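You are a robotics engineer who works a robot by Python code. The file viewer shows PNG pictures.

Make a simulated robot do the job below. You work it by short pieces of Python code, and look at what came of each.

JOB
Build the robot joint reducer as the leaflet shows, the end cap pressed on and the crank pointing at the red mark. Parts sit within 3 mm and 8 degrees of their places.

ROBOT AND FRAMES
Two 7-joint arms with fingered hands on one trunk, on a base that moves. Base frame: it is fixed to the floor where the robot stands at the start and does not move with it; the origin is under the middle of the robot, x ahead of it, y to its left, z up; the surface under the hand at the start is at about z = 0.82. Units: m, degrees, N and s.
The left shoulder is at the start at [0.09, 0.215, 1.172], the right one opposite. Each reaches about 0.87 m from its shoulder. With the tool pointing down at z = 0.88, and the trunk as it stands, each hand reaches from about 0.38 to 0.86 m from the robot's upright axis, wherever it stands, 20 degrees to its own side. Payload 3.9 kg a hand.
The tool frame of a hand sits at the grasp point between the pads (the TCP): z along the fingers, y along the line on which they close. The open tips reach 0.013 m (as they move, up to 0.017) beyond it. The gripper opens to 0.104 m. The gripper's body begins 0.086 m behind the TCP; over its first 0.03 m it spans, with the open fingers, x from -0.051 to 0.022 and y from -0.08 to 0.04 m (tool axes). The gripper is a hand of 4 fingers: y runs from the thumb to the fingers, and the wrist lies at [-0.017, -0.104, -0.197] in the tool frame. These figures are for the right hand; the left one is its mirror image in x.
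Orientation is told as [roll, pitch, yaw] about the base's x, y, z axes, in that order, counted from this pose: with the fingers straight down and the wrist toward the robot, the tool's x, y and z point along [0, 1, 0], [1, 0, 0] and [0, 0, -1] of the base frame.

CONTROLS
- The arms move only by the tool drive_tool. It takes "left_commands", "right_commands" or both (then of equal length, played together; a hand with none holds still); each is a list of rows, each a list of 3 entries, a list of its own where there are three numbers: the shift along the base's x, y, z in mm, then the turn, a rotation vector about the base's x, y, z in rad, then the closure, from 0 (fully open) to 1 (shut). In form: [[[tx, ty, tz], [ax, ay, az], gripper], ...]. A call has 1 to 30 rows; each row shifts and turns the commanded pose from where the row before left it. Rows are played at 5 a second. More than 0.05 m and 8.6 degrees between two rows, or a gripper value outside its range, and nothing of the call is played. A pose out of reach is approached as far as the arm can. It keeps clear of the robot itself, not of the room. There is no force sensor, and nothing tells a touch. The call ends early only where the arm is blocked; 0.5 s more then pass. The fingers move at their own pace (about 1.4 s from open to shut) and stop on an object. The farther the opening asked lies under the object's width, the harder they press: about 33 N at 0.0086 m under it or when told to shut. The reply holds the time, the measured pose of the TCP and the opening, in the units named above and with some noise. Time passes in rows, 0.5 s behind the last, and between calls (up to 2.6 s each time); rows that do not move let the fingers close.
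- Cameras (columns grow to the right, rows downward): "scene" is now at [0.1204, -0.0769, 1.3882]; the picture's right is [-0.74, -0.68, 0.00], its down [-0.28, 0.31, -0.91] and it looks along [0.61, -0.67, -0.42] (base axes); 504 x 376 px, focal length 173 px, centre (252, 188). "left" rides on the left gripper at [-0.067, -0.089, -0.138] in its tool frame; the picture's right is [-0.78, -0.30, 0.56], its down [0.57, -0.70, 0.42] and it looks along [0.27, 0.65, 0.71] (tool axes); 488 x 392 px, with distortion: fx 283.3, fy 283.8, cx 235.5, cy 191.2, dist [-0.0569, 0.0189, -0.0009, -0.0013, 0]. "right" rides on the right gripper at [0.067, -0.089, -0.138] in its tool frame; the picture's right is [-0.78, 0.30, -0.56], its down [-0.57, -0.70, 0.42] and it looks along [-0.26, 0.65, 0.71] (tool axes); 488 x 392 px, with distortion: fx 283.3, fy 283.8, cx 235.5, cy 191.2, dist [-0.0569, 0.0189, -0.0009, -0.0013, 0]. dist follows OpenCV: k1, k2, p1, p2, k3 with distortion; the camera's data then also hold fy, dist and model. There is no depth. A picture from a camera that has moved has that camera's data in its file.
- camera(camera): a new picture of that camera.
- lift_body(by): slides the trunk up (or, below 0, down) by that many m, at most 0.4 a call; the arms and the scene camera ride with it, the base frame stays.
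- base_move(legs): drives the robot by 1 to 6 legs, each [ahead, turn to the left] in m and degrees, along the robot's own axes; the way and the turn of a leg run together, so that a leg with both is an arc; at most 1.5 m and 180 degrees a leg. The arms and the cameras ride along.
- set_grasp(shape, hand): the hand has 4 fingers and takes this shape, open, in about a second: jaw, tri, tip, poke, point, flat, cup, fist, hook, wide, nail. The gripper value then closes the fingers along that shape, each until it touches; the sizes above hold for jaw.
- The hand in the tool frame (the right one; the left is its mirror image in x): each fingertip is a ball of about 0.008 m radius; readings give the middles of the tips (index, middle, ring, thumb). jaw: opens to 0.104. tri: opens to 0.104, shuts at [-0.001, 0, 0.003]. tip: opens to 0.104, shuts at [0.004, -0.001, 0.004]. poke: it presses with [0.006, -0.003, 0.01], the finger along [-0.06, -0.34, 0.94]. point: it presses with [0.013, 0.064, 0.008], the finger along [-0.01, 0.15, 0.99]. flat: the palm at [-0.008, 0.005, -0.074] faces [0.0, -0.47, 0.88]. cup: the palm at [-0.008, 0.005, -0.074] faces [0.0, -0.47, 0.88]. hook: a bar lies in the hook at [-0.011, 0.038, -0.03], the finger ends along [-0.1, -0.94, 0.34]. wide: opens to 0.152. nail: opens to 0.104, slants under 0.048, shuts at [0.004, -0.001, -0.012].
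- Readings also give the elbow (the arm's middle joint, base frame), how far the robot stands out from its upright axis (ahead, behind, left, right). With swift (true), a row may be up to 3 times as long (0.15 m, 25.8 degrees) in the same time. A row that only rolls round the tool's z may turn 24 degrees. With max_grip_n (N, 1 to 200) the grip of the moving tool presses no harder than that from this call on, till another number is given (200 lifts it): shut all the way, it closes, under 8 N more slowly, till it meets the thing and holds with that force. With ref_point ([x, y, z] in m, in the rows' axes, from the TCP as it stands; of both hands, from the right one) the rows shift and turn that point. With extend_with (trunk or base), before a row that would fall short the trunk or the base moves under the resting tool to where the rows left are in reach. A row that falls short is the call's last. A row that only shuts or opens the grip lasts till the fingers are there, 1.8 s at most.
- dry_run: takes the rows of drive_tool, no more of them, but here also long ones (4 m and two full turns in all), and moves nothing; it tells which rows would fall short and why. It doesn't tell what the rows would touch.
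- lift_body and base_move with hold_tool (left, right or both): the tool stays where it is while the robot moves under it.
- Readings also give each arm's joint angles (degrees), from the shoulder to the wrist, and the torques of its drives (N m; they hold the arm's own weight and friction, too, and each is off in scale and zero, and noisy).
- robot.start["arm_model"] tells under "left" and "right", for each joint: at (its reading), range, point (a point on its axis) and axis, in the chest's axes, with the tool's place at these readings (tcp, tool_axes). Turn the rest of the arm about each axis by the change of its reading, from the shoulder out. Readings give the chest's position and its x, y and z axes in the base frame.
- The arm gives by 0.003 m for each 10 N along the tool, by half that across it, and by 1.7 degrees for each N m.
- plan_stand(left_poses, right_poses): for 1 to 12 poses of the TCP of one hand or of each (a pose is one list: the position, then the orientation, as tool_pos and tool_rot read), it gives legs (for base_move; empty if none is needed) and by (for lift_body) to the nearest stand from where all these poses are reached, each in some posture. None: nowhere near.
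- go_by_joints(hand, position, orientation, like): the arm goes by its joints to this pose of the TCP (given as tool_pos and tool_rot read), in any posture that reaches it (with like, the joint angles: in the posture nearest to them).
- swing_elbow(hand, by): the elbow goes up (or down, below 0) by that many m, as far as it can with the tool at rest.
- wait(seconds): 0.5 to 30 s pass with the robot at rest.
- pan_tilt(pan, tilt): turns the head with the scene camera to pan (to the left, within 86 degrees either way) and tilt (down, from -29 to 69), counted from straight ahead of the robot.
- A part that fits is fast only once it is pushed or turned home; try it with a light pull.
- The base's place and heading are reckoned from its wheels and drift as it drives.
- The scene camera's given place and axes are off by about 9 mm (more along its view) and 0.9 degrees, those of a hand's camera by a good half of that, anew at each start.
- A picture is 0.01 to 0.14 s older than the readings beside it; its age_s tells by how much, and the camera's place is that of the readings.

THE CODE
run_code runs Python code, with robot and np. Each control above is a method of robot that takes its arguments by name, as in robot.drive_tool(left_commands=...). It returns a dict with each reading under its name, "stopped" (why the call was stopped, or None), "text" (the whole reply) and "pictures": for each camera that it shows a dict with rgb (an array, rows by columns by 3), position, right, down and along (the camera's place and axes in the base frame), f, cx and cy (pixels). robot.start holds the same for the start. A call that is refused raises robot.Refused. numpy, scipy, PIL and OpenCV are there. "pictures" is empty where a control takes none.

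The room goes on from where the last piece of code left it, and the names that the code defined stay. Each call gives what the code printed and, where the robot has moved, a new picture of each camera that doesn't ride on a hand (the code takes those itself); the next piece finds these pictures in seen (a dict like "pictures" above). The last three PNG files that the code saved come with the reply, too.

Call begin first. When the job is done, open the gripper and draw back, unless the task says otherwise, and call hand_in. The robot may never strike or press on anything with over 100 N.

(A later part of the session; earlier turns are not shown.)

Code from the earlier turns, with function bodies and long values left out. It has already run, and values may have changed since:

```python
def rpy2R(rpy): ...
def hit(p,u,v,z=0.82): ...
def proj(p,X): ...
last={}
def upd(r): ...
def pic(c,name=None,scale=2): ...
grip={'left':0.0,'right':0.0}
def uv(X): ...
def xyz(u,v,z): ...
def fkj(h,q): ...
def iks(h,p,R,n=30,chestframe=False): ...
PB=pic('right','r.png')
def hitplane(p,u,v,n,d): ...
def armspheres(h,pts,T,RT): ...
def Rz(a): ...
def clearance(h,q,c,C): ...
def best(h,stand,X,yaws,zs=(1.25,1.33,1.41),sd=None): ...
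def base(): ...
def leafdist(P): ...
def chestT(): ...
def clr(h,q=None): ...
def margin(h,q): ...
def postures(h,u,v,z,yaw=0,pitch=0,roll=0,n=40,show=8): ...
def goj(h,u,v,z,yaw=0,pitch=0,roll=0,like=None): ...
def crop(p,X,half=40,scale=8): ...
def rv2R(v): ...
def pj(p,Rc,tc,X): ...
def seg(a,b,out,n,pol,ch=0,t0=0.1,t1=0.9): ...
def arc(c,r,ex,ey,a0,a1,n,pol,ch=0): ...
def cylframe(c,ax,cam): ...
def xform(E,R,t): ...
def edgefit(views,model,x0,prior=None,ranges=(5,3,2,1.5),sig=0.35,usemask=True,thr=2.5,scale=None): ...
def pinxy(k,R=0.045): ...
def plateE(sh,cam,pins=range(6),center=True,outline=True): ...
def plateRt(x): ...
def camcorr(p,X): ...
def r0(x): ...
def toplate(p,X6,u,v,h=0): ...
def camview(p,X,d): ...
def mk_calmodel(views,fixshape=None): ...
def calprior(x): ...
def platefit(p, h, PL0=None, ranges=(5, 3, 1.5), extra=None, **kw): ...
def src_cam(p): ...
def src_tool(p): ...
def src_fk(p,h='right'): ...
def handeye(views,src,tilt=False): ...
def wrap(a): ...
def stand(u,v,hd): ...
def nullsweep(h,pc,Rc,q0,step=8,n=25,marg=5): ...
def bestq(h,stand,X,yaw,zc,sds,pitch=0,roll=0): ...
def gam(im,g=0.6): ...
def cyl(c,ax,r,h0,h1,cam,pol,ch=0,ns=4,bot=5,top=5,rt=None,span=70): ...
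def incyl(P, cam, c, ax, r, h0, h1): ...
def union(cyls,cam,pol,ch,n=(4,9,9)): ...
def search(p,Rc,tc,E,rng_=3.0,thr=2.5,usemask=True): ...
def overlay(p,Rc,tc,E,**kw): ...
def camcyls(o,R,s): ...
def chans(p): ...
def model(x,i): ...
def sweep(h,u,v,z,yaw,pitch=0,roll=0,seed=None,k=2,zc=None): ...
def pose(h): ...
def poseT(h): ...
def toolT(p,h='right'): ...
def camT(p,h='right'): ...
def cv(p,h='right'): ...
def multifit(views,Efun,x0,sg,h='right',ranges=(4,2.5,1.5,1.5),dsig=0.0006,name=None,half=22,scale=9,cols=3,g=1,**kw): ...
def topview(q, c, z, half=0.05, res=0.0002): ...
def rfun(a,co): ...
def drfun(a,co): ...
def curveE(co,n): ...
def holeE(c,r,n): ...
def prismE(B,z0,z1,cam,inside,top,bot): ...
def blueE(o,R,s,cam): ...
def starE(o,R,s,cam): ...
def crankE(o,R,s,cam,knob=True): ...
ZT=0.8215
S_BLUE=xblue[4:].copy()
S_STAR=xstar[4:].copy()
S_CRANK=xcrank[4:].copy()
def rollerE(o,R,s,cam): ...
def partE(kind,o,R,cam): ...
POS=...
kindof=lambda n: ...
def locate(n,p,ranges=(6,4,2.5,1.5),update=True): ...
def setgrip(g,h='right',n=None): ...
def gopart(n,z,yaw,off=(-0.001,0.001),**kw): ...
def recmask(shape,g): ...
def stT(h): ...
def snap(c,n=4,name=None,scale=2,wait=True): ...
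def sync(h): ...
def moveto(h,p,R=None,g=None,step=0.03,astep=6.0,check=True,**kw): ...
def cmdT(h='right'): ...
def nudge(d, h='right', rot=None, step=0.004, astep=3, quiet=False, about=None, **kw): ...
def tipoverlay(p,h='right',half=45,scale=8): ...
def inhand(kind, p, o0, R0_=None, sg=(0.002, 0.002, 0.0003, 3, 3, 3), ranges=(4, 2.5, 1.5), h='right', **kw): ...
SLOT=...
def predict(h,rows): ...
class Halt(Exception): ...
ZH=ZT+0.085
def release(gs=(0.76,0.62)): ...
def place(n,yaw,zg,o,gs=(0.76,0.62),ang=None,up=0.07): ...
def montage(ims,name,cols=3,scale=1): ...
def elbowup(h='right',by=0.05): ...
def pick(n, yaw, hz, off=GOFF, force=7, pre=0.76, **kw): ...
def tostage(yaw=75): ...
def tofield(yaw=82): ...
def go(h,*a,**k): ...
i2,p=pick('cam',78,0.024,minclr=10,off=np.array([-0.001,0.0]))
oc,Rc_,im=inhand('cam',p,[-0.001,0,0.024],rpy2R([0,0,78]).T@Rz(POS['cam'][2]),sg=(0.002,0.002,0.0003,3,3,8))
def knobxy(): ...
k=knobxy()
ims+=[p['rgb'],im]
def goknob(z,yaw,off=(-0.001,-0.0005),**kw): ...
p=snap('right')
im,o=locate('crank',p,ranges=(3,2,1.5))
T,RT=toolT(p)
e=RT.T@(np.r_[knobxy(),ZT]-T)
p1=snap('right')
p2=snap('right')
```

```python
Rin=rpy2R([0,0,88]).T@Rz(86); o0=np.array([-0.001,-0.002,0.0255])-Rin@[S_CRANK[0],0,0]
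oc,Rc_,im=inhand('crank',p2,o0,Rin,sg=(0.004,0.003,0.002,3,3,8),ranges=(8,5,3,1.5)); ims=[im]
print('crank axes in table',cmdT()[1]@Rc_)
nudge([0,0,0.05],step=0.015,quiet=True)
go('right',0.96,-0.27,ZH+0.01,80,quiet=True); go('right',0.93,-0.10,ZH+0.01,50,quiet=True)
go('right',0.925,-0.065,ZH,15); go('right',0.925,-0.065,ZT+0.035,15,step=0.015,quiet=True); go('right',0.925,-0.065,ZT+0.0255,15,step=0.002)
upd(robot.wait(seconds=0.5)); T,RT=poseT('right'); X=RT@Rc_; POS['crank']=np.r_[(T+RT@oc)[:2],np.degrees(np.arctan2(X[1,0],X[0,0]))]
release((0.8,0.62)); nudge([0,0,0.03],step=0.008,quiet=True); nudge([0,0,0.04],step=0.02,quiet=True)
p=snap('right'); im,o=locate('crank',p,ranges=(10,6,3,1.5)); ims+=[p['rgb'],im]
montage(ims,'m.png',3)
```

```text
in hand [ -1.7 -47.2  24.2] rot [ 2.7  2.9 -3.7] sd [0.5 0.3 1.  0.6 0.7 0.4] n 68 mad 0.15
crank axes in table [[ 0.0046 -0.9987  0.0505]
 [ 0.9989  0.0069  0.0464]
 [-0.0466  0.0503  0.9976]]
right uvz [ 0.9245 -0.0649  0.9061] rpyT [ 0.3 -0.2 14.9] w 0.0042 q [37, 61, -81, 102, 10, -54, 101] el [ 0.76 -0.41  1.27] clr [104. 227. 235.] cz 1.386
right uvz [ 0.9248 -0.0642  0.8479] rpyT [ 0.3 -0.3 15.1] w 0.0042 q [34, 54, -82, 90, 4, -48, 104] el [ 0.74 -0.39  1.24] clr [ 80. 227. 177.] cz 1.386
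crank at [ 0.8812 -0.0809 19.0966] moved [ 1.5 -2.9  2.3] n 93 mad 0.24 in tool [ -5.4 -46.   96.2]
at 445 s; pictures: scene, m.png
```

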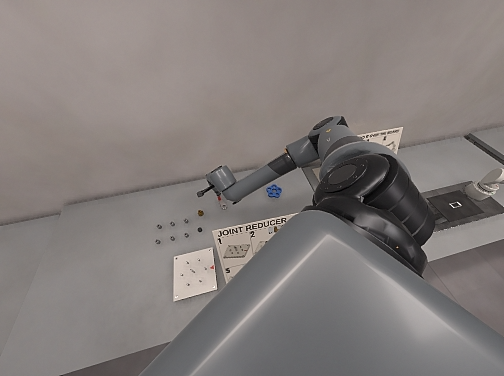

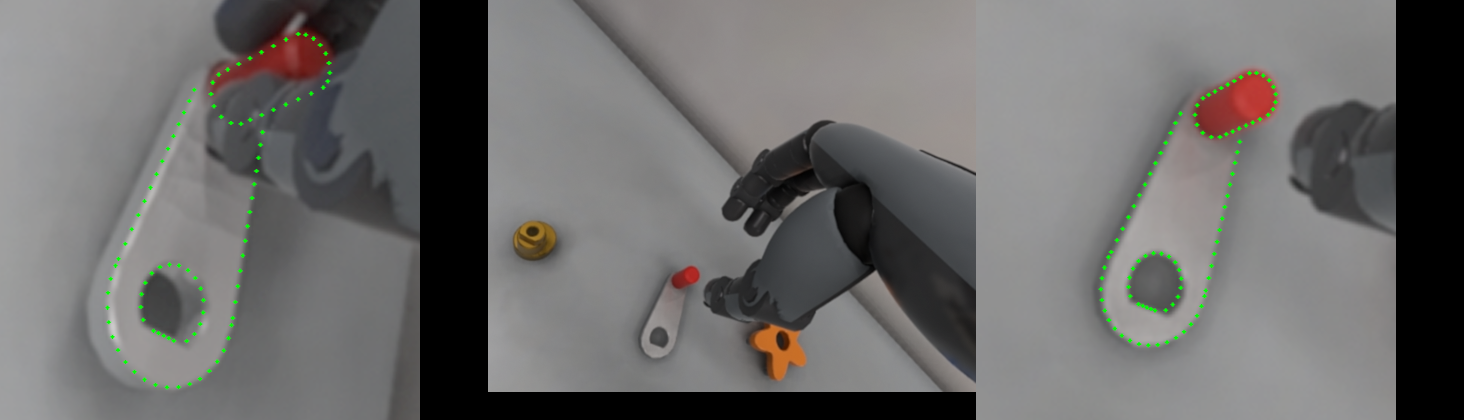

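```python
def pickcrank(yaw,hz=0.025,force=8,off=np.array([-0.001,-0.001]),**kw):
    goknob(ZH,yaw,off,quiet=True,**kw); p=snap('right'); im0,o=locate('crank',p)
    goknob(ZT+0.05,yaw,off,quiet=True,step=0.015,**kw); goknob(ZT+hz,yaw,off,step=0.006,**kw)
    p=snap('right'); im,o=locate('crank',p,ranges=(3,2,1.5)); T,RT=toolT(p); e=RT.T@(np.r_[knobxy(),ZT]-T); print('knob in tool',e*1000)
    assert np.linalg.norm(e[:2]-off)<0.004
    nudge(RT@np.r_[e[:2]-off,0]*0.8,quiet=True)
    setgrip(0.8); setgrip(1.0,n=force); upd(robot.wait(seconds=0.8)); nudge([0,0,0.015],step=0.005,quiet=True)
    p2=snap('right'); Rin=RT.T@Rz(POS['crank'][2]); o0=np.array([-0.001,-0.002,e[2]])-Rin@[S_CRANK[0],0,0]
    oc,Rc_,im2=inhand('crank',p2,o0,Rin,sg=(0.005,0.005,0.0015,3,3,8),ranges=(14,9,5,3,1.5))
    print('crank axes in table',(cmdT()[1]@Rc_).round(3).tolist())
    return oc,Rc_,[im0,im,im2]
def putcrank(u,v,yaw,oc,Rc_,hz=0.0255):
    go('right',u,v,ZT+0.04,yaw,step=0.015,quiet=True); go('right',u,v,ZT+hz,yaw,step=0.003)
    upd(robot.wait(seconds=0.5)); T,RT=poseT('right'); X=RT@Rc_; POS['crank']=np.r_[(T+RT@oc)[:2],np.degrees(np.arctan2(X[1,0],X[0,0]))]
    release((0.8,0.62)); nudge([0,0,0.03],step=0.008,quiet=True); nudge([0,0,0.04],step=0.02,quiet=True)
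    p=snap('right'); im,o=locate('crank',p,ranges=(10,6,3,1.5)); return p,im
oc,Rc_,ims=pickcrank(110)
go('right',0.925,-0.075,ZT+0.075,110,quiet=True); go('right',0.925,-0.085,ZT+0.075,5)
p,im=putcrank(0.925,-0.085,5,oc,Rc_); ims+=[p['rgb'],im]
montage(ims,'m.png',3)
```

```text
crank at [ 0.8816 -0.0826 20.3032] moved [ 0.4 -1.7  1.2] n 96 mad 0.28 in tool [44.8 -3.5 84.7]
right uvz [ 0.9228 -0.0662  0.8451] rpyT [  0.2  -0.3 110.1] w 0.0383 q [62, 48, -126, 58, 13, 38, 49] el [ 0.8 -0.3  1.3] clr [ 87. 227. 174.] cz 1.386
crank at [ 0.882  -0.0843 20.7864] moved [ 0.4 -1.7  0.5] n 86 mad 0.27 in tool [45.4 -2.8 24.5]
knob in tool [ 0.1078 -2.2041 24.4443]
 in hand [43.4  0.9 26.5] rot [ 3.3 -1.4  1.4] sd [0.2 0.5 0.8 0.6 0.8 0.6] n 69 mad 0.26
crank axes in table [[0.943, -0.329, -0.045], [0.331, 0.942, 0.05], [0.026, -0.062, 0.998]]
right uvz [ 0.9264 -0.0851  0.895 ] rpyT [ 0.2 -0.1  4.9] w 0.0055 q [28, 58, -71, 100, 8, -61, 102] el [ 0.73 -0.41  1.24] clr [ 78. 217. 224.] cz 1.386
right uvz [ 0.9273 -0.0848  0.8471] rpyT [ 0.1 -0.2  5.1] w 0.0055 q [26, 52, -72, 90, 4, -56, 104] el [ 0.72 -0.4   1.21] clr [ 56. 217. 176.] cz 1.386
crank at [  0.9194  -0.0412 -81.1989] moved [-4.9 -0.2  4.3] n 94 mad 0.22 in tool [44.4 -1.3 95.8]
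at 470 s; pictures: scene, m.png
```

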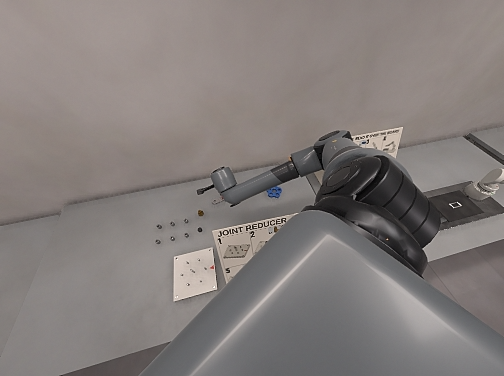

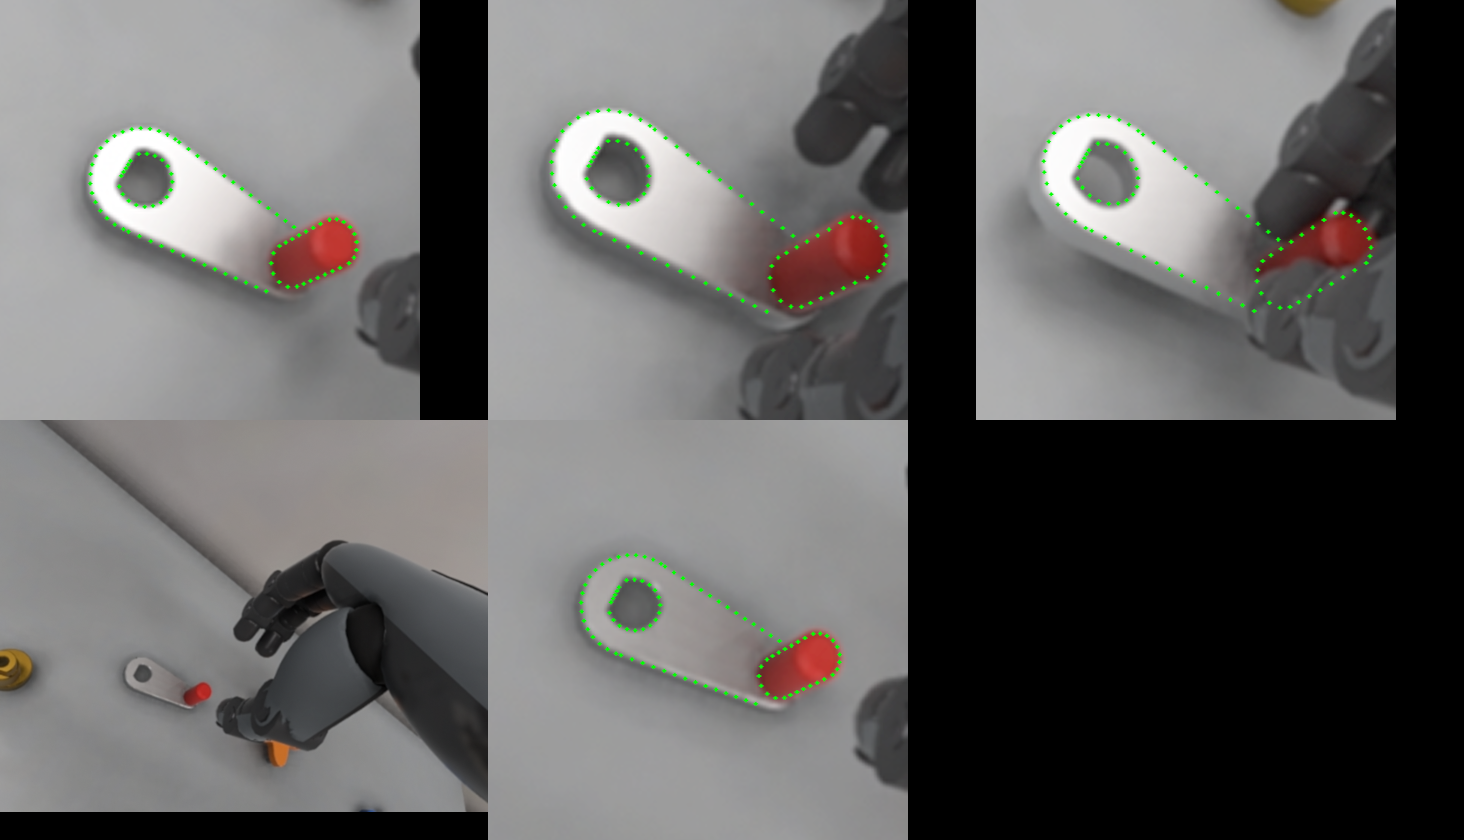

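```python
go('right',0.89,0.0,ZH,60,quiet=True)
i2,p=pick('cam',108,0.024,off=np.array([-0.001,0.0])); ims=[i2[2]]
a=POS['cam'][2]-98
SLOT['cam']=(0.86,0.035)
p,im=place('cam',10,ZT+0.024,[-0.001,-0.001],ang=a); ims+=[p['rgb'],im]
go('right',0.90,-0.05,0.96,50,quiet=True)
upd(robot.set_grasp(shape='tip',hand='right')); grip['right']=0
go('right',0.83,-0.03,1.0,60,quiet=True)
for g in (0.15,0.3,0.45,0.62): ims.append(recmask('tip',g)); print(g,last['right_gripper_width'],(np.array(last['right_fingertips'])*1000).round(1).tolist())
montage(ims,'m.png',4,0.8)
```

```text
right uvz [0.8656 0.0286 0.9055] rpyT [ -0.1  -0.  108.1] w 0.0376 q [84, 44, -138, 84, 39, 21, 40] el [ 0.81 -0.25  1.38] clr [149. 226. 235.] cz 1.383
cam at [ 0.8669  0.0267 22.1787] moved [ 1.3 -3.8  6.3] n 40 mad 0.2 in tool [-0.6 -2.  84.1]
right uvz [0.867  0.0264 0.8453] rpyT [ -0.   -0.1 108.1] w 0.0376 q [73, 38, -135, 70, 36, 24, 41] el [ 0.8  -0.24  1.33] clr [148. 214. 175.] cz 1.385
cam at [ 0.8662  0.0264 18.3744] moved [-0.8 -0.3 -3.8] n 33 mad 0.3 in tool [ 0.   1.5 23.4]
held width 0.008
right uvz [0.8612 0.0356 0.8526] rpyT [-0.2 -0.  10.1] w 0.0079 q [34, 36, -78, 87, 4, -66, 104] el [ 0.73 -0.32  1.18] clr [ 34. 170. 182.] cz 1.385
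right uvz [0.8615 0.0364 0.8456] rpyT [-0.1 -0.1 10.1] w 0.0079 q [34, 36, -78, 85, 4, -65, 104] el [ 0.72 -0.32  1.18] clr [ 31. 166. 175.] cz 1.385
cam at [  0.8627   0.0343 -76.4891] moved [ 2.7 -0.7  3.1] n 39 mad 0.14 in tool [-3.4 -0.3 97. ]
0.15 0.0874 [[11.3, 50.3, 2.9], [-10.7, -4.2, -46.1], [-30.2, -7.5, -54.6], [-0.5, -52.9, 3.4]]
0.3 0.0759 [[10.8, 43.1, 4.8], [-12.0, -2.9, -45.3], [-30.2, -7.5, -54.6], [0.4, -45.3, 3.3]]
0.45 0.0583 [[10.2, 34.8, 4.4], [-12.0, -2.9, -45.3], [-30.2, -7.5, -54.6], [0.2, -38.3, 3.1]]
0.62 0.0379 [[8.3, 26.5, 3.7], [-11.0, -3.1, -46.3], [-30.3, -6.2, -53.1], [1.4, -28.8, 3.2]]
at 509 s; pictures: scene, m.png
```

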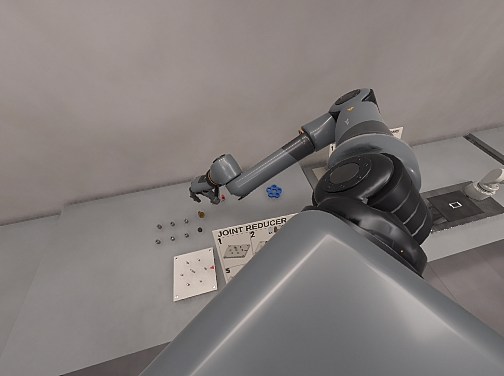

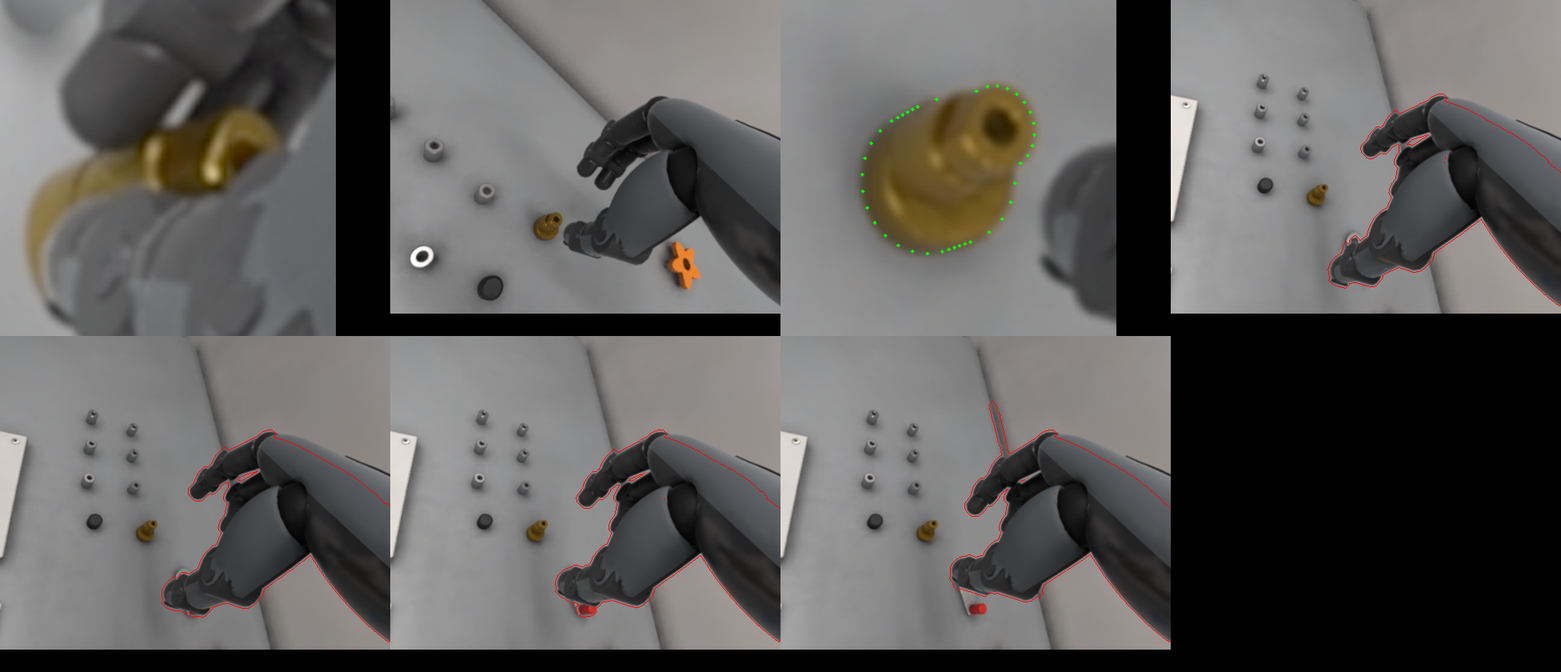

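```python
elbowup(by=0.1)
aa=np.linspace(0,2*np.pi,2000); 
def ballrho(co,ang,rb=0.0078):
    O=np.c_[rfun(aa,co)*np.cos(aa),rfun(aa,co)*np.sin(aa)]
    for rho in np.arange(0.06,0.015,-0.0001):
        if np.linalg.norm(O-rho*np.array([np.cos(np.radians(ang)),np.sin(np.radians(ang))]),axis=1).min()<rb: return rho
RHO_S=ballrho(S_STAR[:4],36); print(RHO_S,ballrho(S_BLUE[:4],36),ballrho(S_BLUE[:4],0))
def d2(a): return np.array([np.cos(np.radians(a)),np.sin(np.radians(a))])
def pinchpose(Pi,Pt):
    # where index and thumb ball centres shall be (table xy) -> TCP xy and yaw
    L=np.linalg.norm(Pi-Pt); xi=0.0078+(L/2-0.012)*0.085; xt=0.0002
    yaw=np.degrees(np.arctan2(*(Pi-Pt)[::-1]))-np.degrees(np.arcsin((xi-xt)/L))
    mid=np.array([(xi+xt)/2,-0.001,0]); return (Pi+Pt)/2-(rpy2R([0,0,yaw])@mid)[:2],yaw
def stargrasp(axis):
    c=np.array(POS['star'][:2]); a=POS['star'][2]+36; m=axis-90; m=m+(a-m+36)%72-36
    return pinchpose(c+RHO_S*d2(m+72),c+RHO_S*d2(m-72))
setgrip(0.45)
xy,yaw=stargrasp(36); print(xy,yaw)
go('right',0.92,-0.12,0.95,40,quiet=True); go('right',*xy,ZH,yaw)
p=snap('right'); im,o=locate('star',p); ims=[im]
xy,yaw=stargrasp(36); go('right',*xy,ZT+0.04,yaw,quiet=True,step=0.015)
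p=snap('right'); im,o=locate('star',p); ims+=[im]
xy,yaw=stargrasp(36); go('right',*xy,ZT+0.017,yaw,step=0.005)
p=snap('right'); im,o=locate('star',p); ims+=[im,tipoverlay(p,half=70,scale=3)]
montage(ims,'m.png',2,1.3)
```

```text
right uvz [ 0.8282 -0.0297  1.0003] rpyT [ 0.1 -0.1 60. ] w 0.0377 q [84, 73, -129, 120, -3, -25, 103] el [ 0.79 -0.38  1.43] clr [ 53. 212. 330.] cz 1.386
0.02759999999999907 0.03989999999999942 0.048699999999999674
[ 0.9576 -0.1895] 26.63789854610711
right uvz [ 0.9582 -0.1902  0.907 ] rpyT [-0.  -0.1 26.9] w 0.0564 q [56, 79, -114, 97, -13, -23, 126] el [ 0.76 -0.44  1.38] clr [ 75. 279. 236.] cz 1.387
star at [  0.9494  -0.1779 -89.8314] moved [-0.2  1.1 -0.1] n 157 mad 0.18 in tool [15.3 -2.3 85.5]
star at [  0.9482  -0.1776 -89.6874] moved [-1.3  0.3  0.1] n 154 mad 0.37 in tool [14.3 -3.7 39.3]
right uvz [ 0.9562 -0.1874  0.839 ] rpyT [ 0.1 -0.1 26.9] w 0.0564 q [47, 70, -109, 84, -22, -21, 134] el [ 0.77 -0.42  1.32] clr [ 77. 267. 168.] cz 1.38
star at [  0.9482  -0.1773 -89.8493] moved [ 0.   0.3 -0.2] n 150 mad 0.43 in tool [12.7 -3.1 17.3]
at 519 s; pictures: scene, m.png
```

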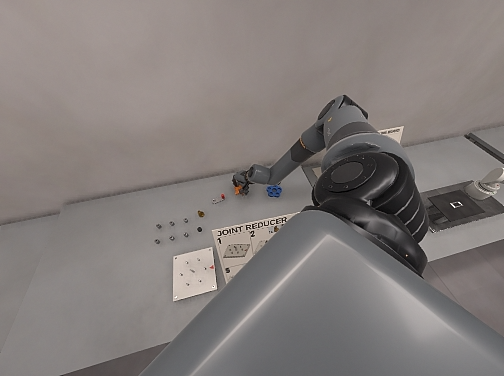

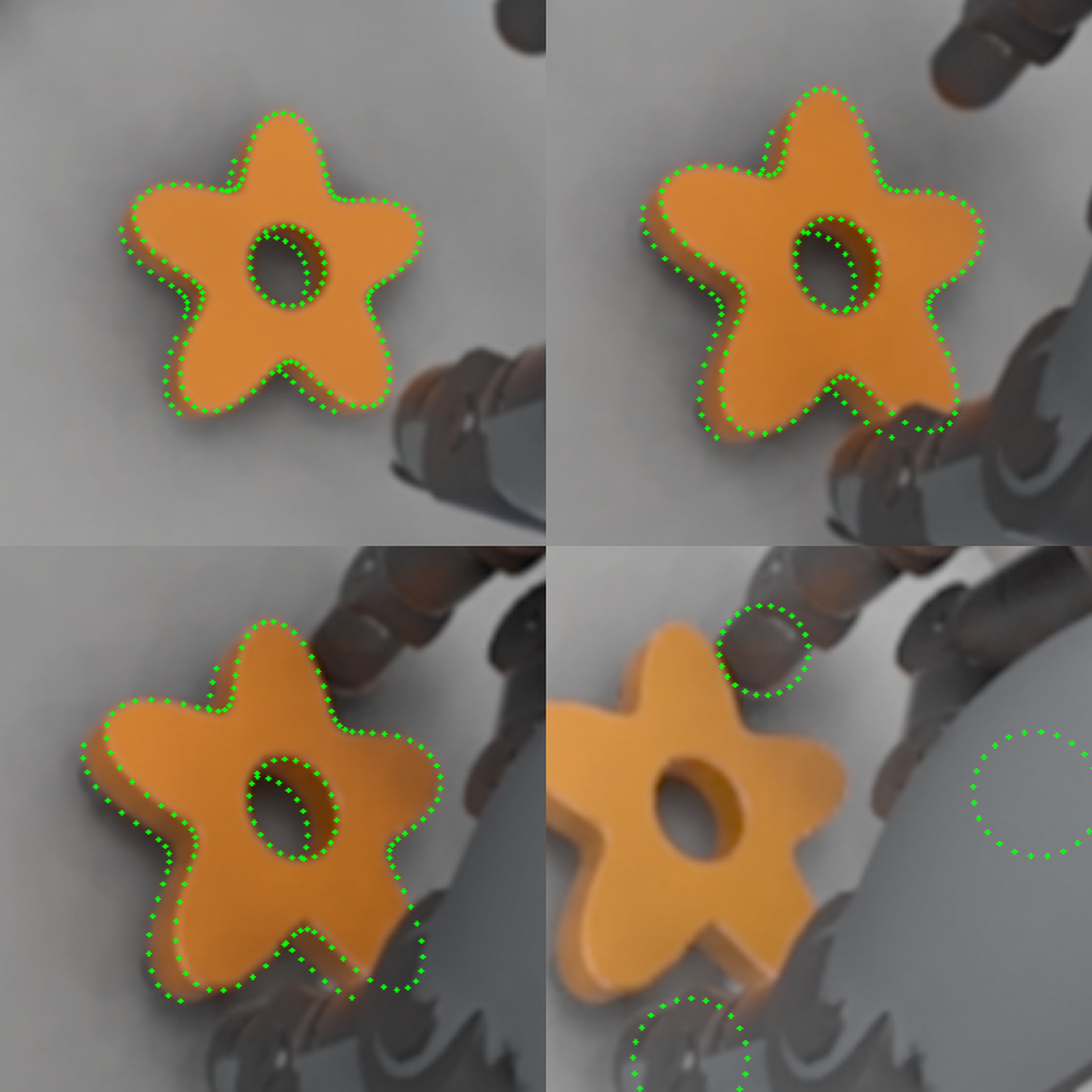

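```python
T,RT=toolT(p); Rin=RT.T@Rz(POS['star'][2])
setgrip(0.56); setgrip(1.0,n=8); upd(robot.wait(seconds=0.8))
nudge([0,0,0.015],step=0.005); p2=snap('right'); print(last['right_gripper_width'],p2['tips']*1000)
oc,Rc_,im=inhand('star',p2,o,Rin,sg=(0.003,0.003,0.002,5,5,5),ranges=(6,4,2.5,1.5))
print('axes in table',(cmdT()[1]@Rc_).round(3).tolist())
montage([p2['rgb'],im],'m.png',2,1.4)
```

```text
cmd [ 0.9562 -0.188   0.8536] meas-cmd [0.7 0.7 1.1]
0.0317 [[  8.7  21.4   3.7]
 [-11.6  -1.9 -56.9]
 [-30.   -5.4 -64.1]
 [ -0.8 -26.    2.9]]
 in hand [12.8 -2.8 19.9] rot [-1.5 -1.8 -1.8] sd [0.2 0.3 0.3 0.3 0.3 0.2] n 122 mad 0.33
axes in table [[0.028, 0.999, -0.034], [-0.999, 0.029, 0.018], [0.019, 0.033, 0.999]]
at 523 s; pictures: scene, m.png
```

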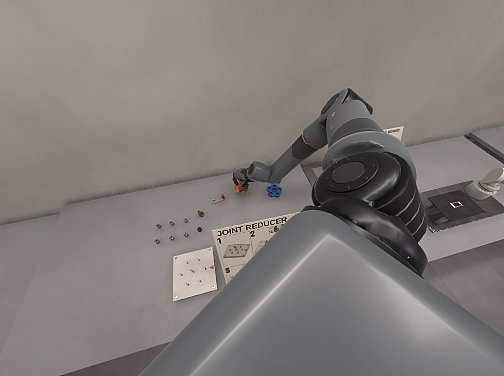

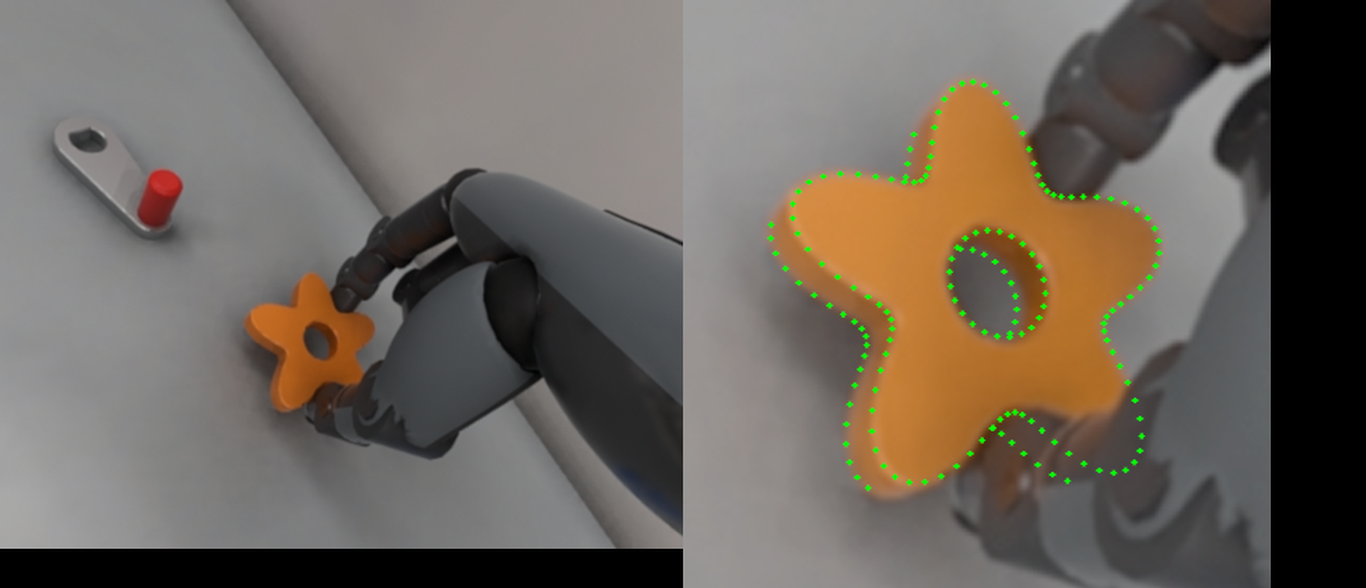

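```python
SLOT['star']=(0.955,0.04)
nudge([0,0,0.055],step=0.015,quiet=True); go('right',0.955,-0.02,ZH+0.005,55,quiet=True)
p,im=place('star',61.5,ZT+0.0172,oc,gs=(0.56,0.45),ang=-54); ims=[p['rgb'],im]
setgrip(0.15)
def bluegrasp(axis,ri=0.0487,rt=0.0399):
    c=np.array(POS['blue'][:2]); a=axis+(POS['blue'][2]-axis+36)%72-36
    return pinchpose(c+ri*d2(a),c-rt*d2(a))
go('right',0.93,-0.15,ZH+0.02,55,quiet=True)
xy,yaw=bluegrasp(53); go('right',*xy,ZH,yaw)
p=snap('right'); im,o=locate('blue',p); ims+=[im]
xy,yaw=bluegrasp(53); go('right',*xy,ZT+0.035,yaw,quiet=True,step=0.015)
p=snap('right'); im,o=locate('blue',p)
xy,yaw=bluegrasp(53); go('right',*xy,ZT+0.0135,yaw,step=0.004)
p=snap('right'); im,o=locate('blue',p); ims+=[im]; print(p['tips']*1000)
montage(ims,'m.png',2,1.3)
```

```text
right uvz [0.9698 0.0351 0.8392] rpyT [ 0.2  0.1 61.4] w 0.0323 q [57, 40, -109, 55, -3, 3, 100] el [ 0.78 -0.27  1.27] clr [ 75. 205. 169.] cz 1.385
star at [  0.9535   0.0395 -53.946 ] moved [-1.5 -0.5  0.1] n 157 mad 0.24 in tool [13.2 -2.5 88.5]
right uvz [ 0.9156 -0.3504  0.9065] rpyT [ 0.1 -0.2 46.8] w 0.0897 q [-20, 84, -34, 91, -17, 10, 86] el [ 0.63 -0.55  1.34] clr [ 95. 298. 236.] cz 1.385
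blue at [  0.9077  -0.3487 -90.6016] moved [-0.6  0.2 -0.1] n 210 mad 0.13 in tool [ 6.4 -4.9 85.4]
blue at [  0.9071  -0.3491 -90.6242] moved [-0.6 -0.3 -0. ] n 180 mad 0.17 in tool [ 4.7 -6.5 34.7]
right uvz [ 0.9133 -0.3478  0.8337] rpyT [ 0.2 -0.1 46.8] w 0.0897 q [-12, 71, -41, 78, -19, 11, 80] el [ 0.63 -0.53  1.27] clr [ 42. 280. 163.] cz 1.385
blue at [  0.9069  -0.3496 -90.6501] moved [-0.2 -0.5 -0. ] n 160 mad 0.19 in tool [ 4.1 -6.6 13.3]
[[ 12.2  51.    4.8]
 [-11.2  -2.4 -45.7]
 [-29.5  -6.8 -53.9]
 [  0.1 -53.2   2.7]]
at 544 s; pictures: scene, m.png
```

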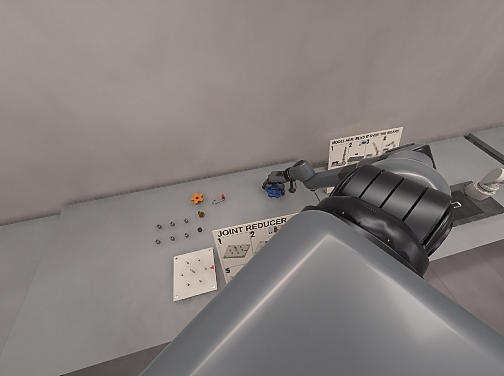

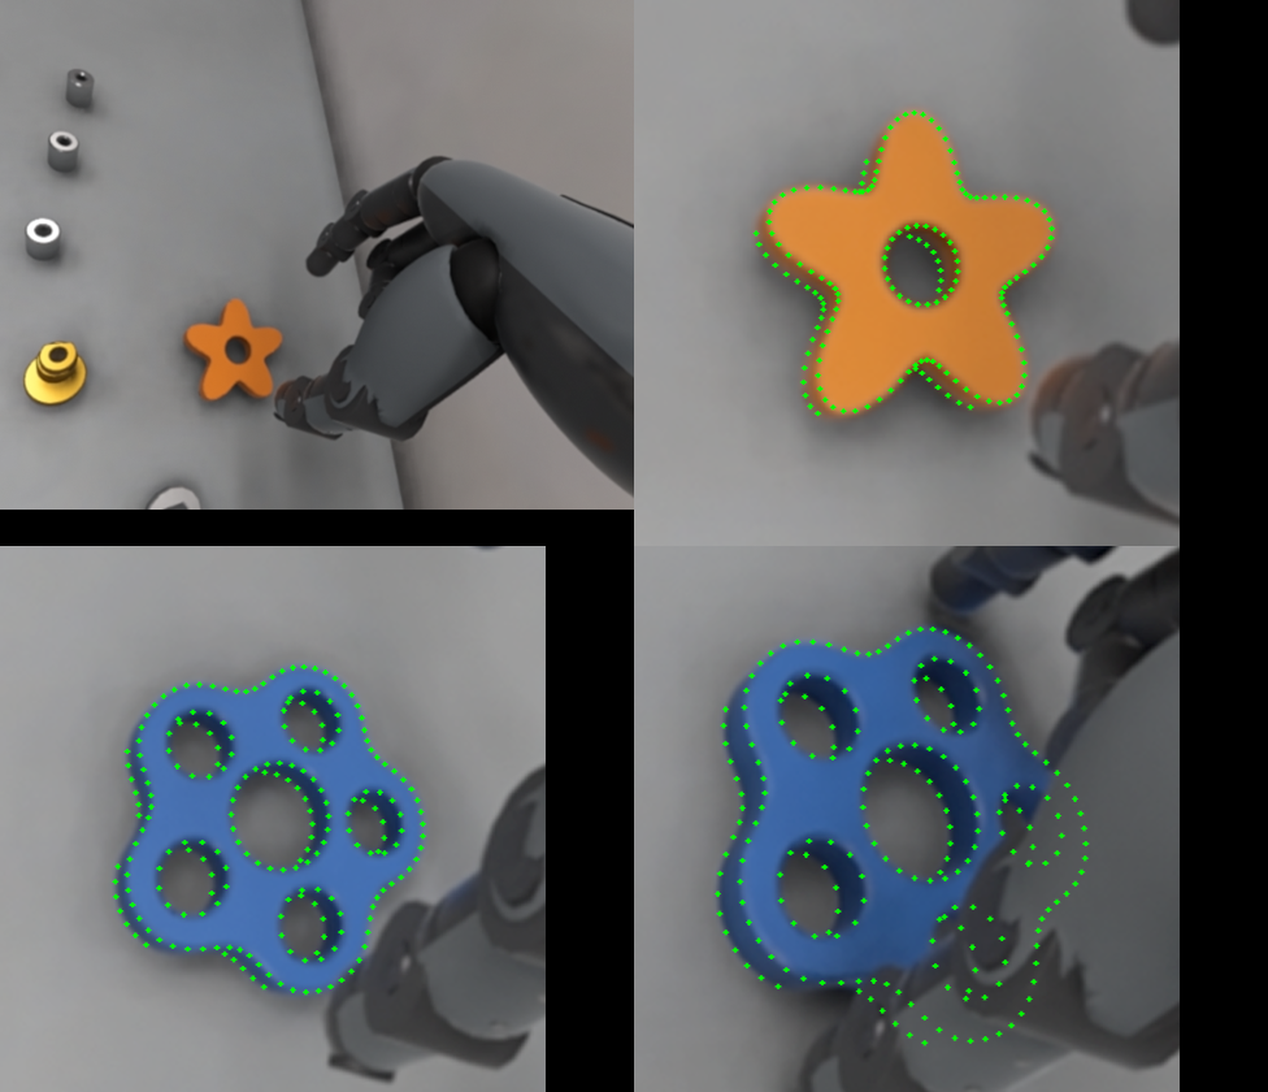

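```python
def tq(h='right'): return np.array(last[h+'_joint torques'])
def force(h,dt):
    # rough external force at the TCP (table frame) from a change of the drive torques
    J=fkj(h,np.radians(last[h+'_joint angles']))[3]; c,C=chestT()
    return C@np.linalg.lstsq(J[:3].T,-dt,rcond=None)[0]
t0=tq()
for i in range(3):
    nudge([0,0,-0.001]); upd(robot.wait(seconds=0.5)); print((np.array(last['right_fingertips'])[[0,3]]*1000).round(1).tolist(),force('right',tq()-t0).round(1))
p=snap('right'); T,RT=toolT(p); Rin=RT.T@Rz(POS['blue'][2]); o=RT.T@(np.r_[POS['blue'][:2],ZT]-T)
setgrip(0.25); setgrip(1.0,n=10); upd(robot.wait(seconds=0.8))
p1=snap('right'); print(last['right_gripper_width'],p1['tips']*1000)
nudge([0,0,0.012],step=0.004); p2=snap('right'); print(last['right_gripper_width'],p2['tips']*1000)
oc,Rc_,im=inhand('blue',p2,o,Rin,sg=(0.003,0.003,0.002,5,5,5),ranges=(6,4,2.5,1.5))
print('axes in table',(cmdT()[1]@Rc_).round(3).tolist())
montage([p1['rgb'],p2['rgb'],im],'m.png',3,1.1)
```

```text
cmd [ 0.9141 -0.3483  0.8337] meas-cmd [-1.   0.7 -0.2]
[[12.2, 51.0, 4.8], [0.1, -53.2, 2.7]] [-1.4 -0.4  2.4]
  cmd [ 0.9141 -0.3483  0.8327] meas-cmd [-0.2  0.1  0.1]
[[12.2, 51.0, 4.8], [0.1, -53.2, 2.7]] [-1.4  0.2  2.1]
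  cmd [ 0.9141 -0.3483  0.8317] meas-cmd [-0.1 -0.   1.1]
[[12.2, 51.0, 4.8], [0.1, -53.2, 2.7]] [-0.7 -0.2  1.6]
0.0632 [[ 10.3  37.7   4.2]
 [-11.3  -2.2 -57.1]
 [-29.5  -4.8 -63. ]
 [ -1.  -39.2   2.8]]
  cmd [ 0.9141 -0.3483  0.8437] meas-cmd [0.1 1.4 0.6]
0.0629 [[ 10.3  37.7   4.2]
 [-11.3  -2.2 -57.1]
 [-29.5  -4.8 -63. ]
 [ -1.  -39.2   2.8]]
 in hand [ 3.7 -5.1 11.9] rot [0.2 0.1 0.4] sd [0.1 0.2 0.3 0.2 0.2 0.1] n 123 mad 0.17
axes in table [[-0.022, 1.0, 0.005], [-1.0, -0.022, 0.003], [0.003, -0.005, 1.0]]
at 553 s; pictures: scene, m.png
```

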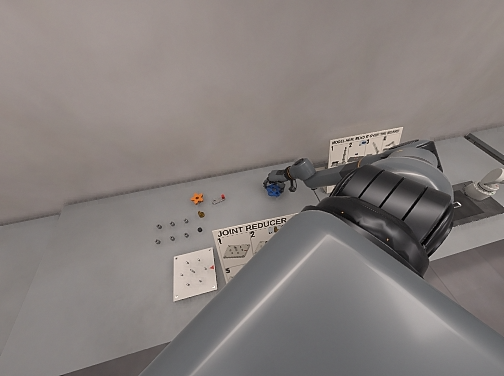

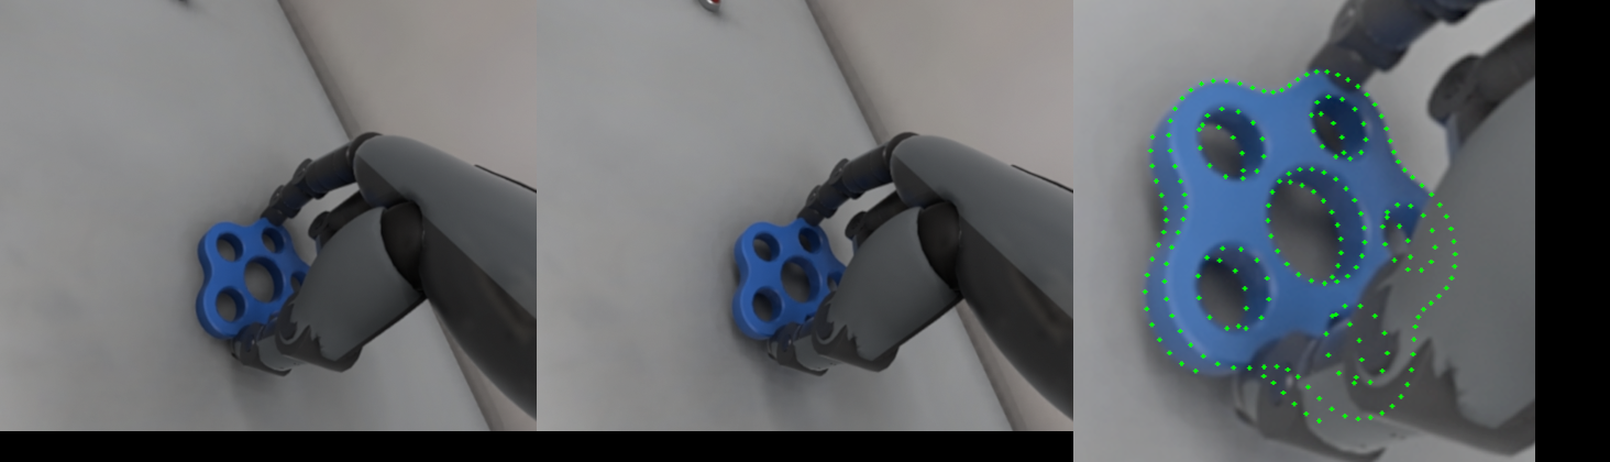

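```python
nudge([0,0,0.065],step=0.012,quiet=True); elbowup(by=0.08)
SLOT['blue']=(0.95,0.145)
go('right',0.93,-0.15,ZH+0.01,45,quiet=True,step=0.02); go('right',0.94,0.05,ZH+0.01,25,step=0.02)
p2=snap('right'); oc,Rc_,im=inhand('blue',p2,oc,Rc_,sg=(0.003,0.003,0.002,5,5,5),ranges=(6,4,2.5,1.5)); ims=[im]
p,im=place('blue',11.5,ZT+0.0112,oc,gs=(0.25,0.15),ang=-54.5); ims+=[p['rgb'],im]
montage(ims,'m.png',3)
```

```text
right uvz [ 0.9144 -0.3477  0.9089] rpyT [ 0.2 -0.3 46.9] w 0.0625 q [-18, 88, -39, 98, 12, 4, 59] el [ 0.64 -0.55  1.36] clr [100. 301. 238.] cz 1.385
right uvz [0.9378 0.0494 0.9162] rpyT [-0.   0.1 25.1] w 0.0641 q [32, 38, -60, 86, 12, -57, 72] el [ 0.73 -0.33  1.19] clr [ 56. 178. 246.] cz 1.384
 in hand [ 3.5 -4.7 12.6] rot [-0.4  0.1  0.1] sd [0.1 0.2 0.3 0.2 0.2 0.1] n 142 mad 0.22
right uvz [0.9541 0.1441 0.8397] rpyT [-0.1 -0.2 11.8] w 0.0641 q [45, 6, -65, 35, 8, -47, 85] el [ 0.69 -0.16  1.19] clr [ 32.  99. 169.] cz 1.383
right uvz [0.9554 0.1434 0.8322] rpyT [ 0.  -0.2 11.7] w 0.0641 q [46, 4, -66, 31, 8, -45, 86] el [ 0.68 -0.15  1.19] clr [ 28.  97. 161.] cz 1.383
blue at [  0.9492   0.1453 -54.5773] moved [-0.8  0.3 -0.1] n 206 mad 0.33 in tool [ 5.4 -5.2 79.4]
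at 571 s; pictures: scene, m.png
```

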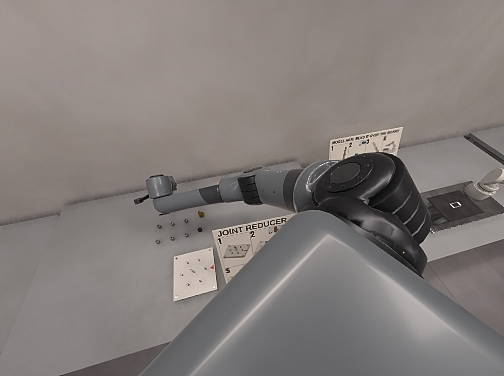

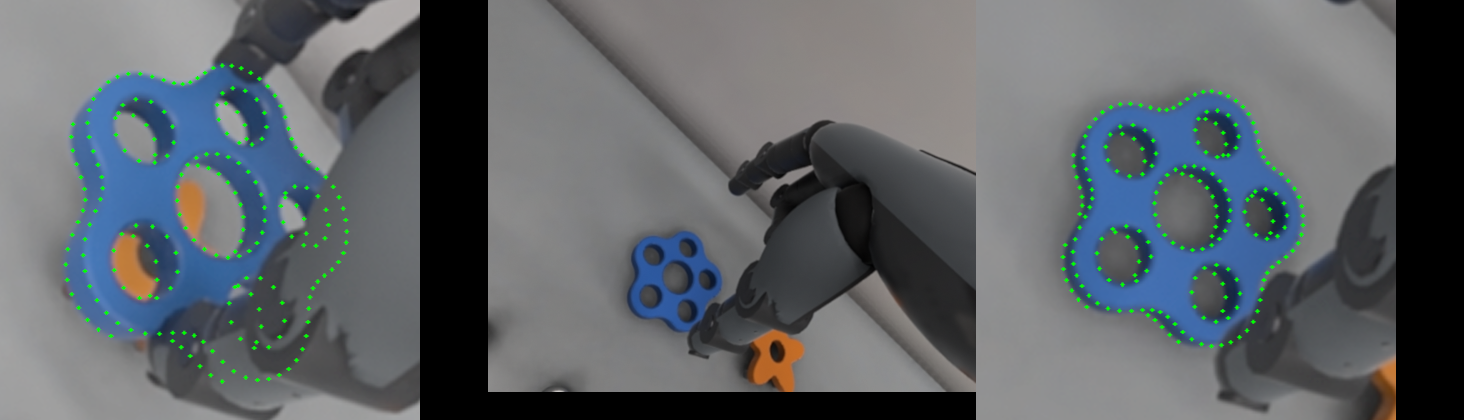

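```python
nudge([0,0,0.08],step=0.02,quiet=True); go('right',0.88,0.08,1.05,30); elbowup(by=0.1); go('right',0.80,0.05,1.22,45)
poses2={'pl0':(0.616,0.072,0.87,0),'plR':(0.616,0.027,0.85,0),'pl-62':(0.616,0.068,0.85,-62),'plF':(0.577,0.095,0.85,0),'r1':(0.774,0.22,0.837,0),'blue':(0.955,0.145,0.833,12),'star':(0.955,0.03,0.84,-9),'crank':(0.926,-0.086,0.846,5)}
for stand_ in [(0.27,0.22,0),(0.30,0.30,-10),(0.33,0.30,-15),(0.30,0.35,-5),(0.27,0.30,0)]:
  for zc in (1.28,1.36):
    C=Rz(stand_[2]); c=np.array([stand_[0],stand_[1],zc]); s=''
    for n,(u,v,z,yaw) in poses2.items():
        L=[]
        for sd in ([20,50,-40,110,20,-70,40],[50,40,-70,100,30,-80,110]):
            L=nullsweep('right',C.T@(np.array([u,v,z])-c),C.T@rpy2R([0,0,yaw]),sd,step=14,n=12)
            if L: break
        if not L: s+=f' {n}:--'; continue
        cl=np.array([clearance('right',q,c,C) for q in L])*1000; mg=max(margin('right',q) for q in L)
        s+=f' {n}:{cl[:,0].min():.0f}/{cl[:,1].max():.0f}/m{mg:.0f}'
    print(stand_,zc,s)
```

```text
right uvz [0.8784 0.0798 1.0495] rpyT [ 0.4 -0.4 30. ] w 0.0883 q [34, 40, -53, 110, 18, -77, 66] el [ 0.74 -0.33  1.2 ] clr [ 75. 181. 326.] cz 1.384
right uvz [0.8774 0.0814 1.0482] rpyT [ 0.1 -0.1 30. ] w 0.0883 q [54, 53, -77, 112, 28, -68, 85] el [ 0.79 -0.33  1.31] clr [156. 221. 378.] cz 1.386
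right uvz [0.8016 0.0496 1.2211] rpyT [ 0.  -0.2 44.9] w 0.0883 q [64, 71, -63, 139, 52, -75, 73] el [ 0.79 -0.38  1.4 ] clr [198. 186. 516.] cz 1.389
(0.27, 0.22, 0) 1.28  pl0:73/58/m11 plR:27/79/m11 pl-62:65/44/m19 plF:79/29/m13 r1:3/202/m42 blue:-23/205/m57 star:-43/225/m67 crank:-45/254/m63
(0.27, 0.22, 0) 1.36  pl0:73/98/m24 plR:27/124/m26 pl-62:65/112/m25 plF:86/81/m27 r1:28/188/m52 blue:11/175/m45 star:-23/200/m56 crank:-46/232/m65
(0.3, 0.3, -10) 1.28  pl0:73/79/m8 plR:27/113/m12 pl-62:65/93/m24 plF:98/43/m8 r1:29/197/m41 blue:-3/202/m55 star:-28/219/m64 crank:-47/243/m69
(0.3, 0.3, -10) 1.36  pl0:73/114/m22 plR:27/151/m27 pl-62:65/116/m33 plF:98/99/m23 r1:51/191/m52 blue:36/172/m44 star:-3/192/m53 crank:-46/217/m57
(0.33, 0.3, -15) 1.28  pl0:73/62/m7 plR:27/98/m11 pl-62:65/74/m24 plF:98/28/m7 r1:23/173/m40 blue:-10/197/m52 star:-30/214/m61 crank:-45/239/m66
(0.33, 0.3, -15) 1.36  pl0:73/101/m21 plR:27/138/m26 pl-62:65/103/m34 plF:98/90/m23 r1:45/183/m50 blue:27/169/m42 star:-9/189/m51 crank:-45/214/m60
(0.3, 0.35, -5) 1.28  pl0:73/113/m7 plR:27/147/m14 pl-62:65/91/m20 plF:98/80/m7 r1:43/194/m35 blue:7/225/m66 star:-18/240/m68 crank:-45/258/m71
(0.3, 0.35, -5) 1.36  pl0:73/142/m22 plR:27/186/m30 pl-62:65/123/m32 plF:98/125/m23 r1:62/202/m47 blue:40/198/m56 star:7/215/m58 crank:-45/233/m57
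(0.27, 0.3, 0) 1.28  pl0:73/94/m7 plR:27/131/m12 pl-62:65/100/m23 plF:98/58/m7 r1:28/209/m39 blue:-5/222/m64 star:-27/238/m68 crank:-46/260/m69
(0.27, 0.3, 0) 1.36  pl0:73/126/m21 plR:27/165/m27 pl-62:65/125/m31 plF:98/109/m23 r1:51/207/m51 blue:32/193/m53 star:-4/213/m56 crank:-47/236/m59
at 577 s; pictures: scene
```

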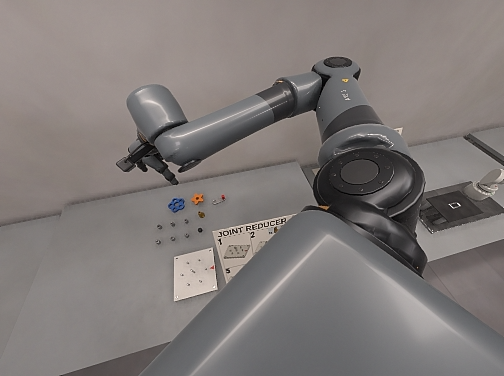

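```python
print([uv(hit(PB,a/2,b/2,0.0)) for a,b in [(68,155),(0,155)]])
stT('left'); print(last['stands out'])
ims=[]
for pa,ti in [(85,25),(-85,25)]:
    upd(robot.pan_tilt(pan=pa,tilt=ti)); ims.append(pic('scene')['rgb'])
montage(ims,'m.png',2,1.4)
```

```text
[array([-0.7241, -0.2573,  0.    ]), array([-0.7217, -0.3913,  0.    ])]
left uvz [0.4246 0.4826 1.1905] rpyT [-0.  -0.1 11.7] w 0.1038 q [-21, 50, 41, 126, 76, -87, -15] el [0.1  0.25 1.22] clr [447. 244. 345.] cz 1.389
[0.557, 0.235, 0.575, 0.513]
at 582 s; pictures: scene, m.png
```

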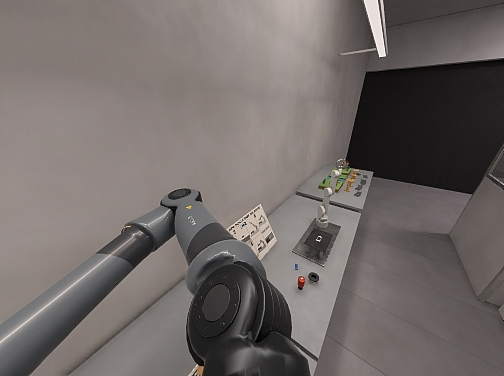

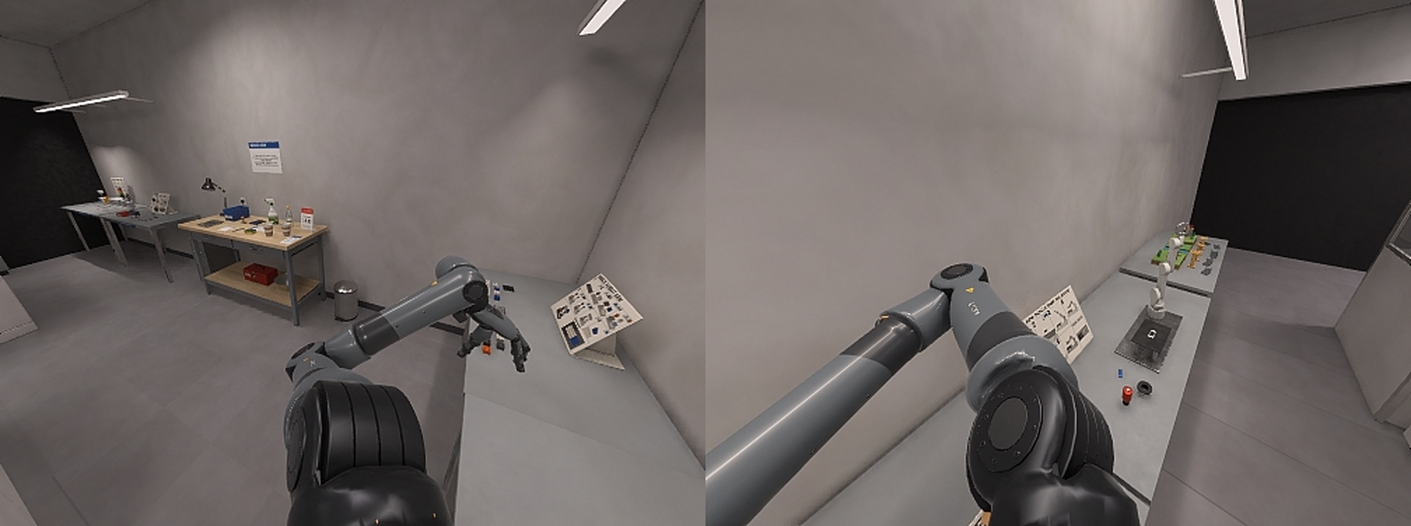

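```python
upd(robot.pan_tilt(pan=-25,tilt=55))
upd(robot.base_move(legs=[[-0.2,0]])); print(base())
stand(0.16,0.345,-7)
upd(robot.base_move(legs=[[0.13,0]])); print(base()); sync('right'); sync('left'); stT('right'); stT('left')
S4=pic('scene','s.png')
print([uv(hit(S4,*proj(S4,xyz(0.616,0.072,0.834))[0],0.834))],proj(S4,xyz(0.616,0.072,0.834))*2,proj(S4,xyz(0.6645,-0.06,1.09))*2)
```

```text
[ 0.1583 -0.2396 30.7   ]
[[0, 59.12878672110725], [0.584554733263781, 0], [0, -96.82878672110725]]
base [  0.1659   0.3518 -10.2   ]
[ 0.2933  0.3286 -9.9   ]
right uvz [0.7687 0.1623 1.2208] rpyT [ 0.  -0.1  4. ] w 0.0883 q [64, 71, -63, 139, 52, -75, 73] el [ 0.48 -0.16  1.4 ] clr [263. 186. 516.] cz 1.389
left uvz [0.7664 0.7366 1.1897] rpyT [ -0.1   0.1 -29.2] w 0.1038 q [-21, 50, 41, 126, 76, -87, -15] el [0.37 0.77 1.22] clr [267. 244. 345.] cz 1.389
[array([0.616, 0.072, 0.834])] [[524.6705 462.054 ]] [[573.5633 349.2427]]
at 599 s; pictures: scene, s.png
```

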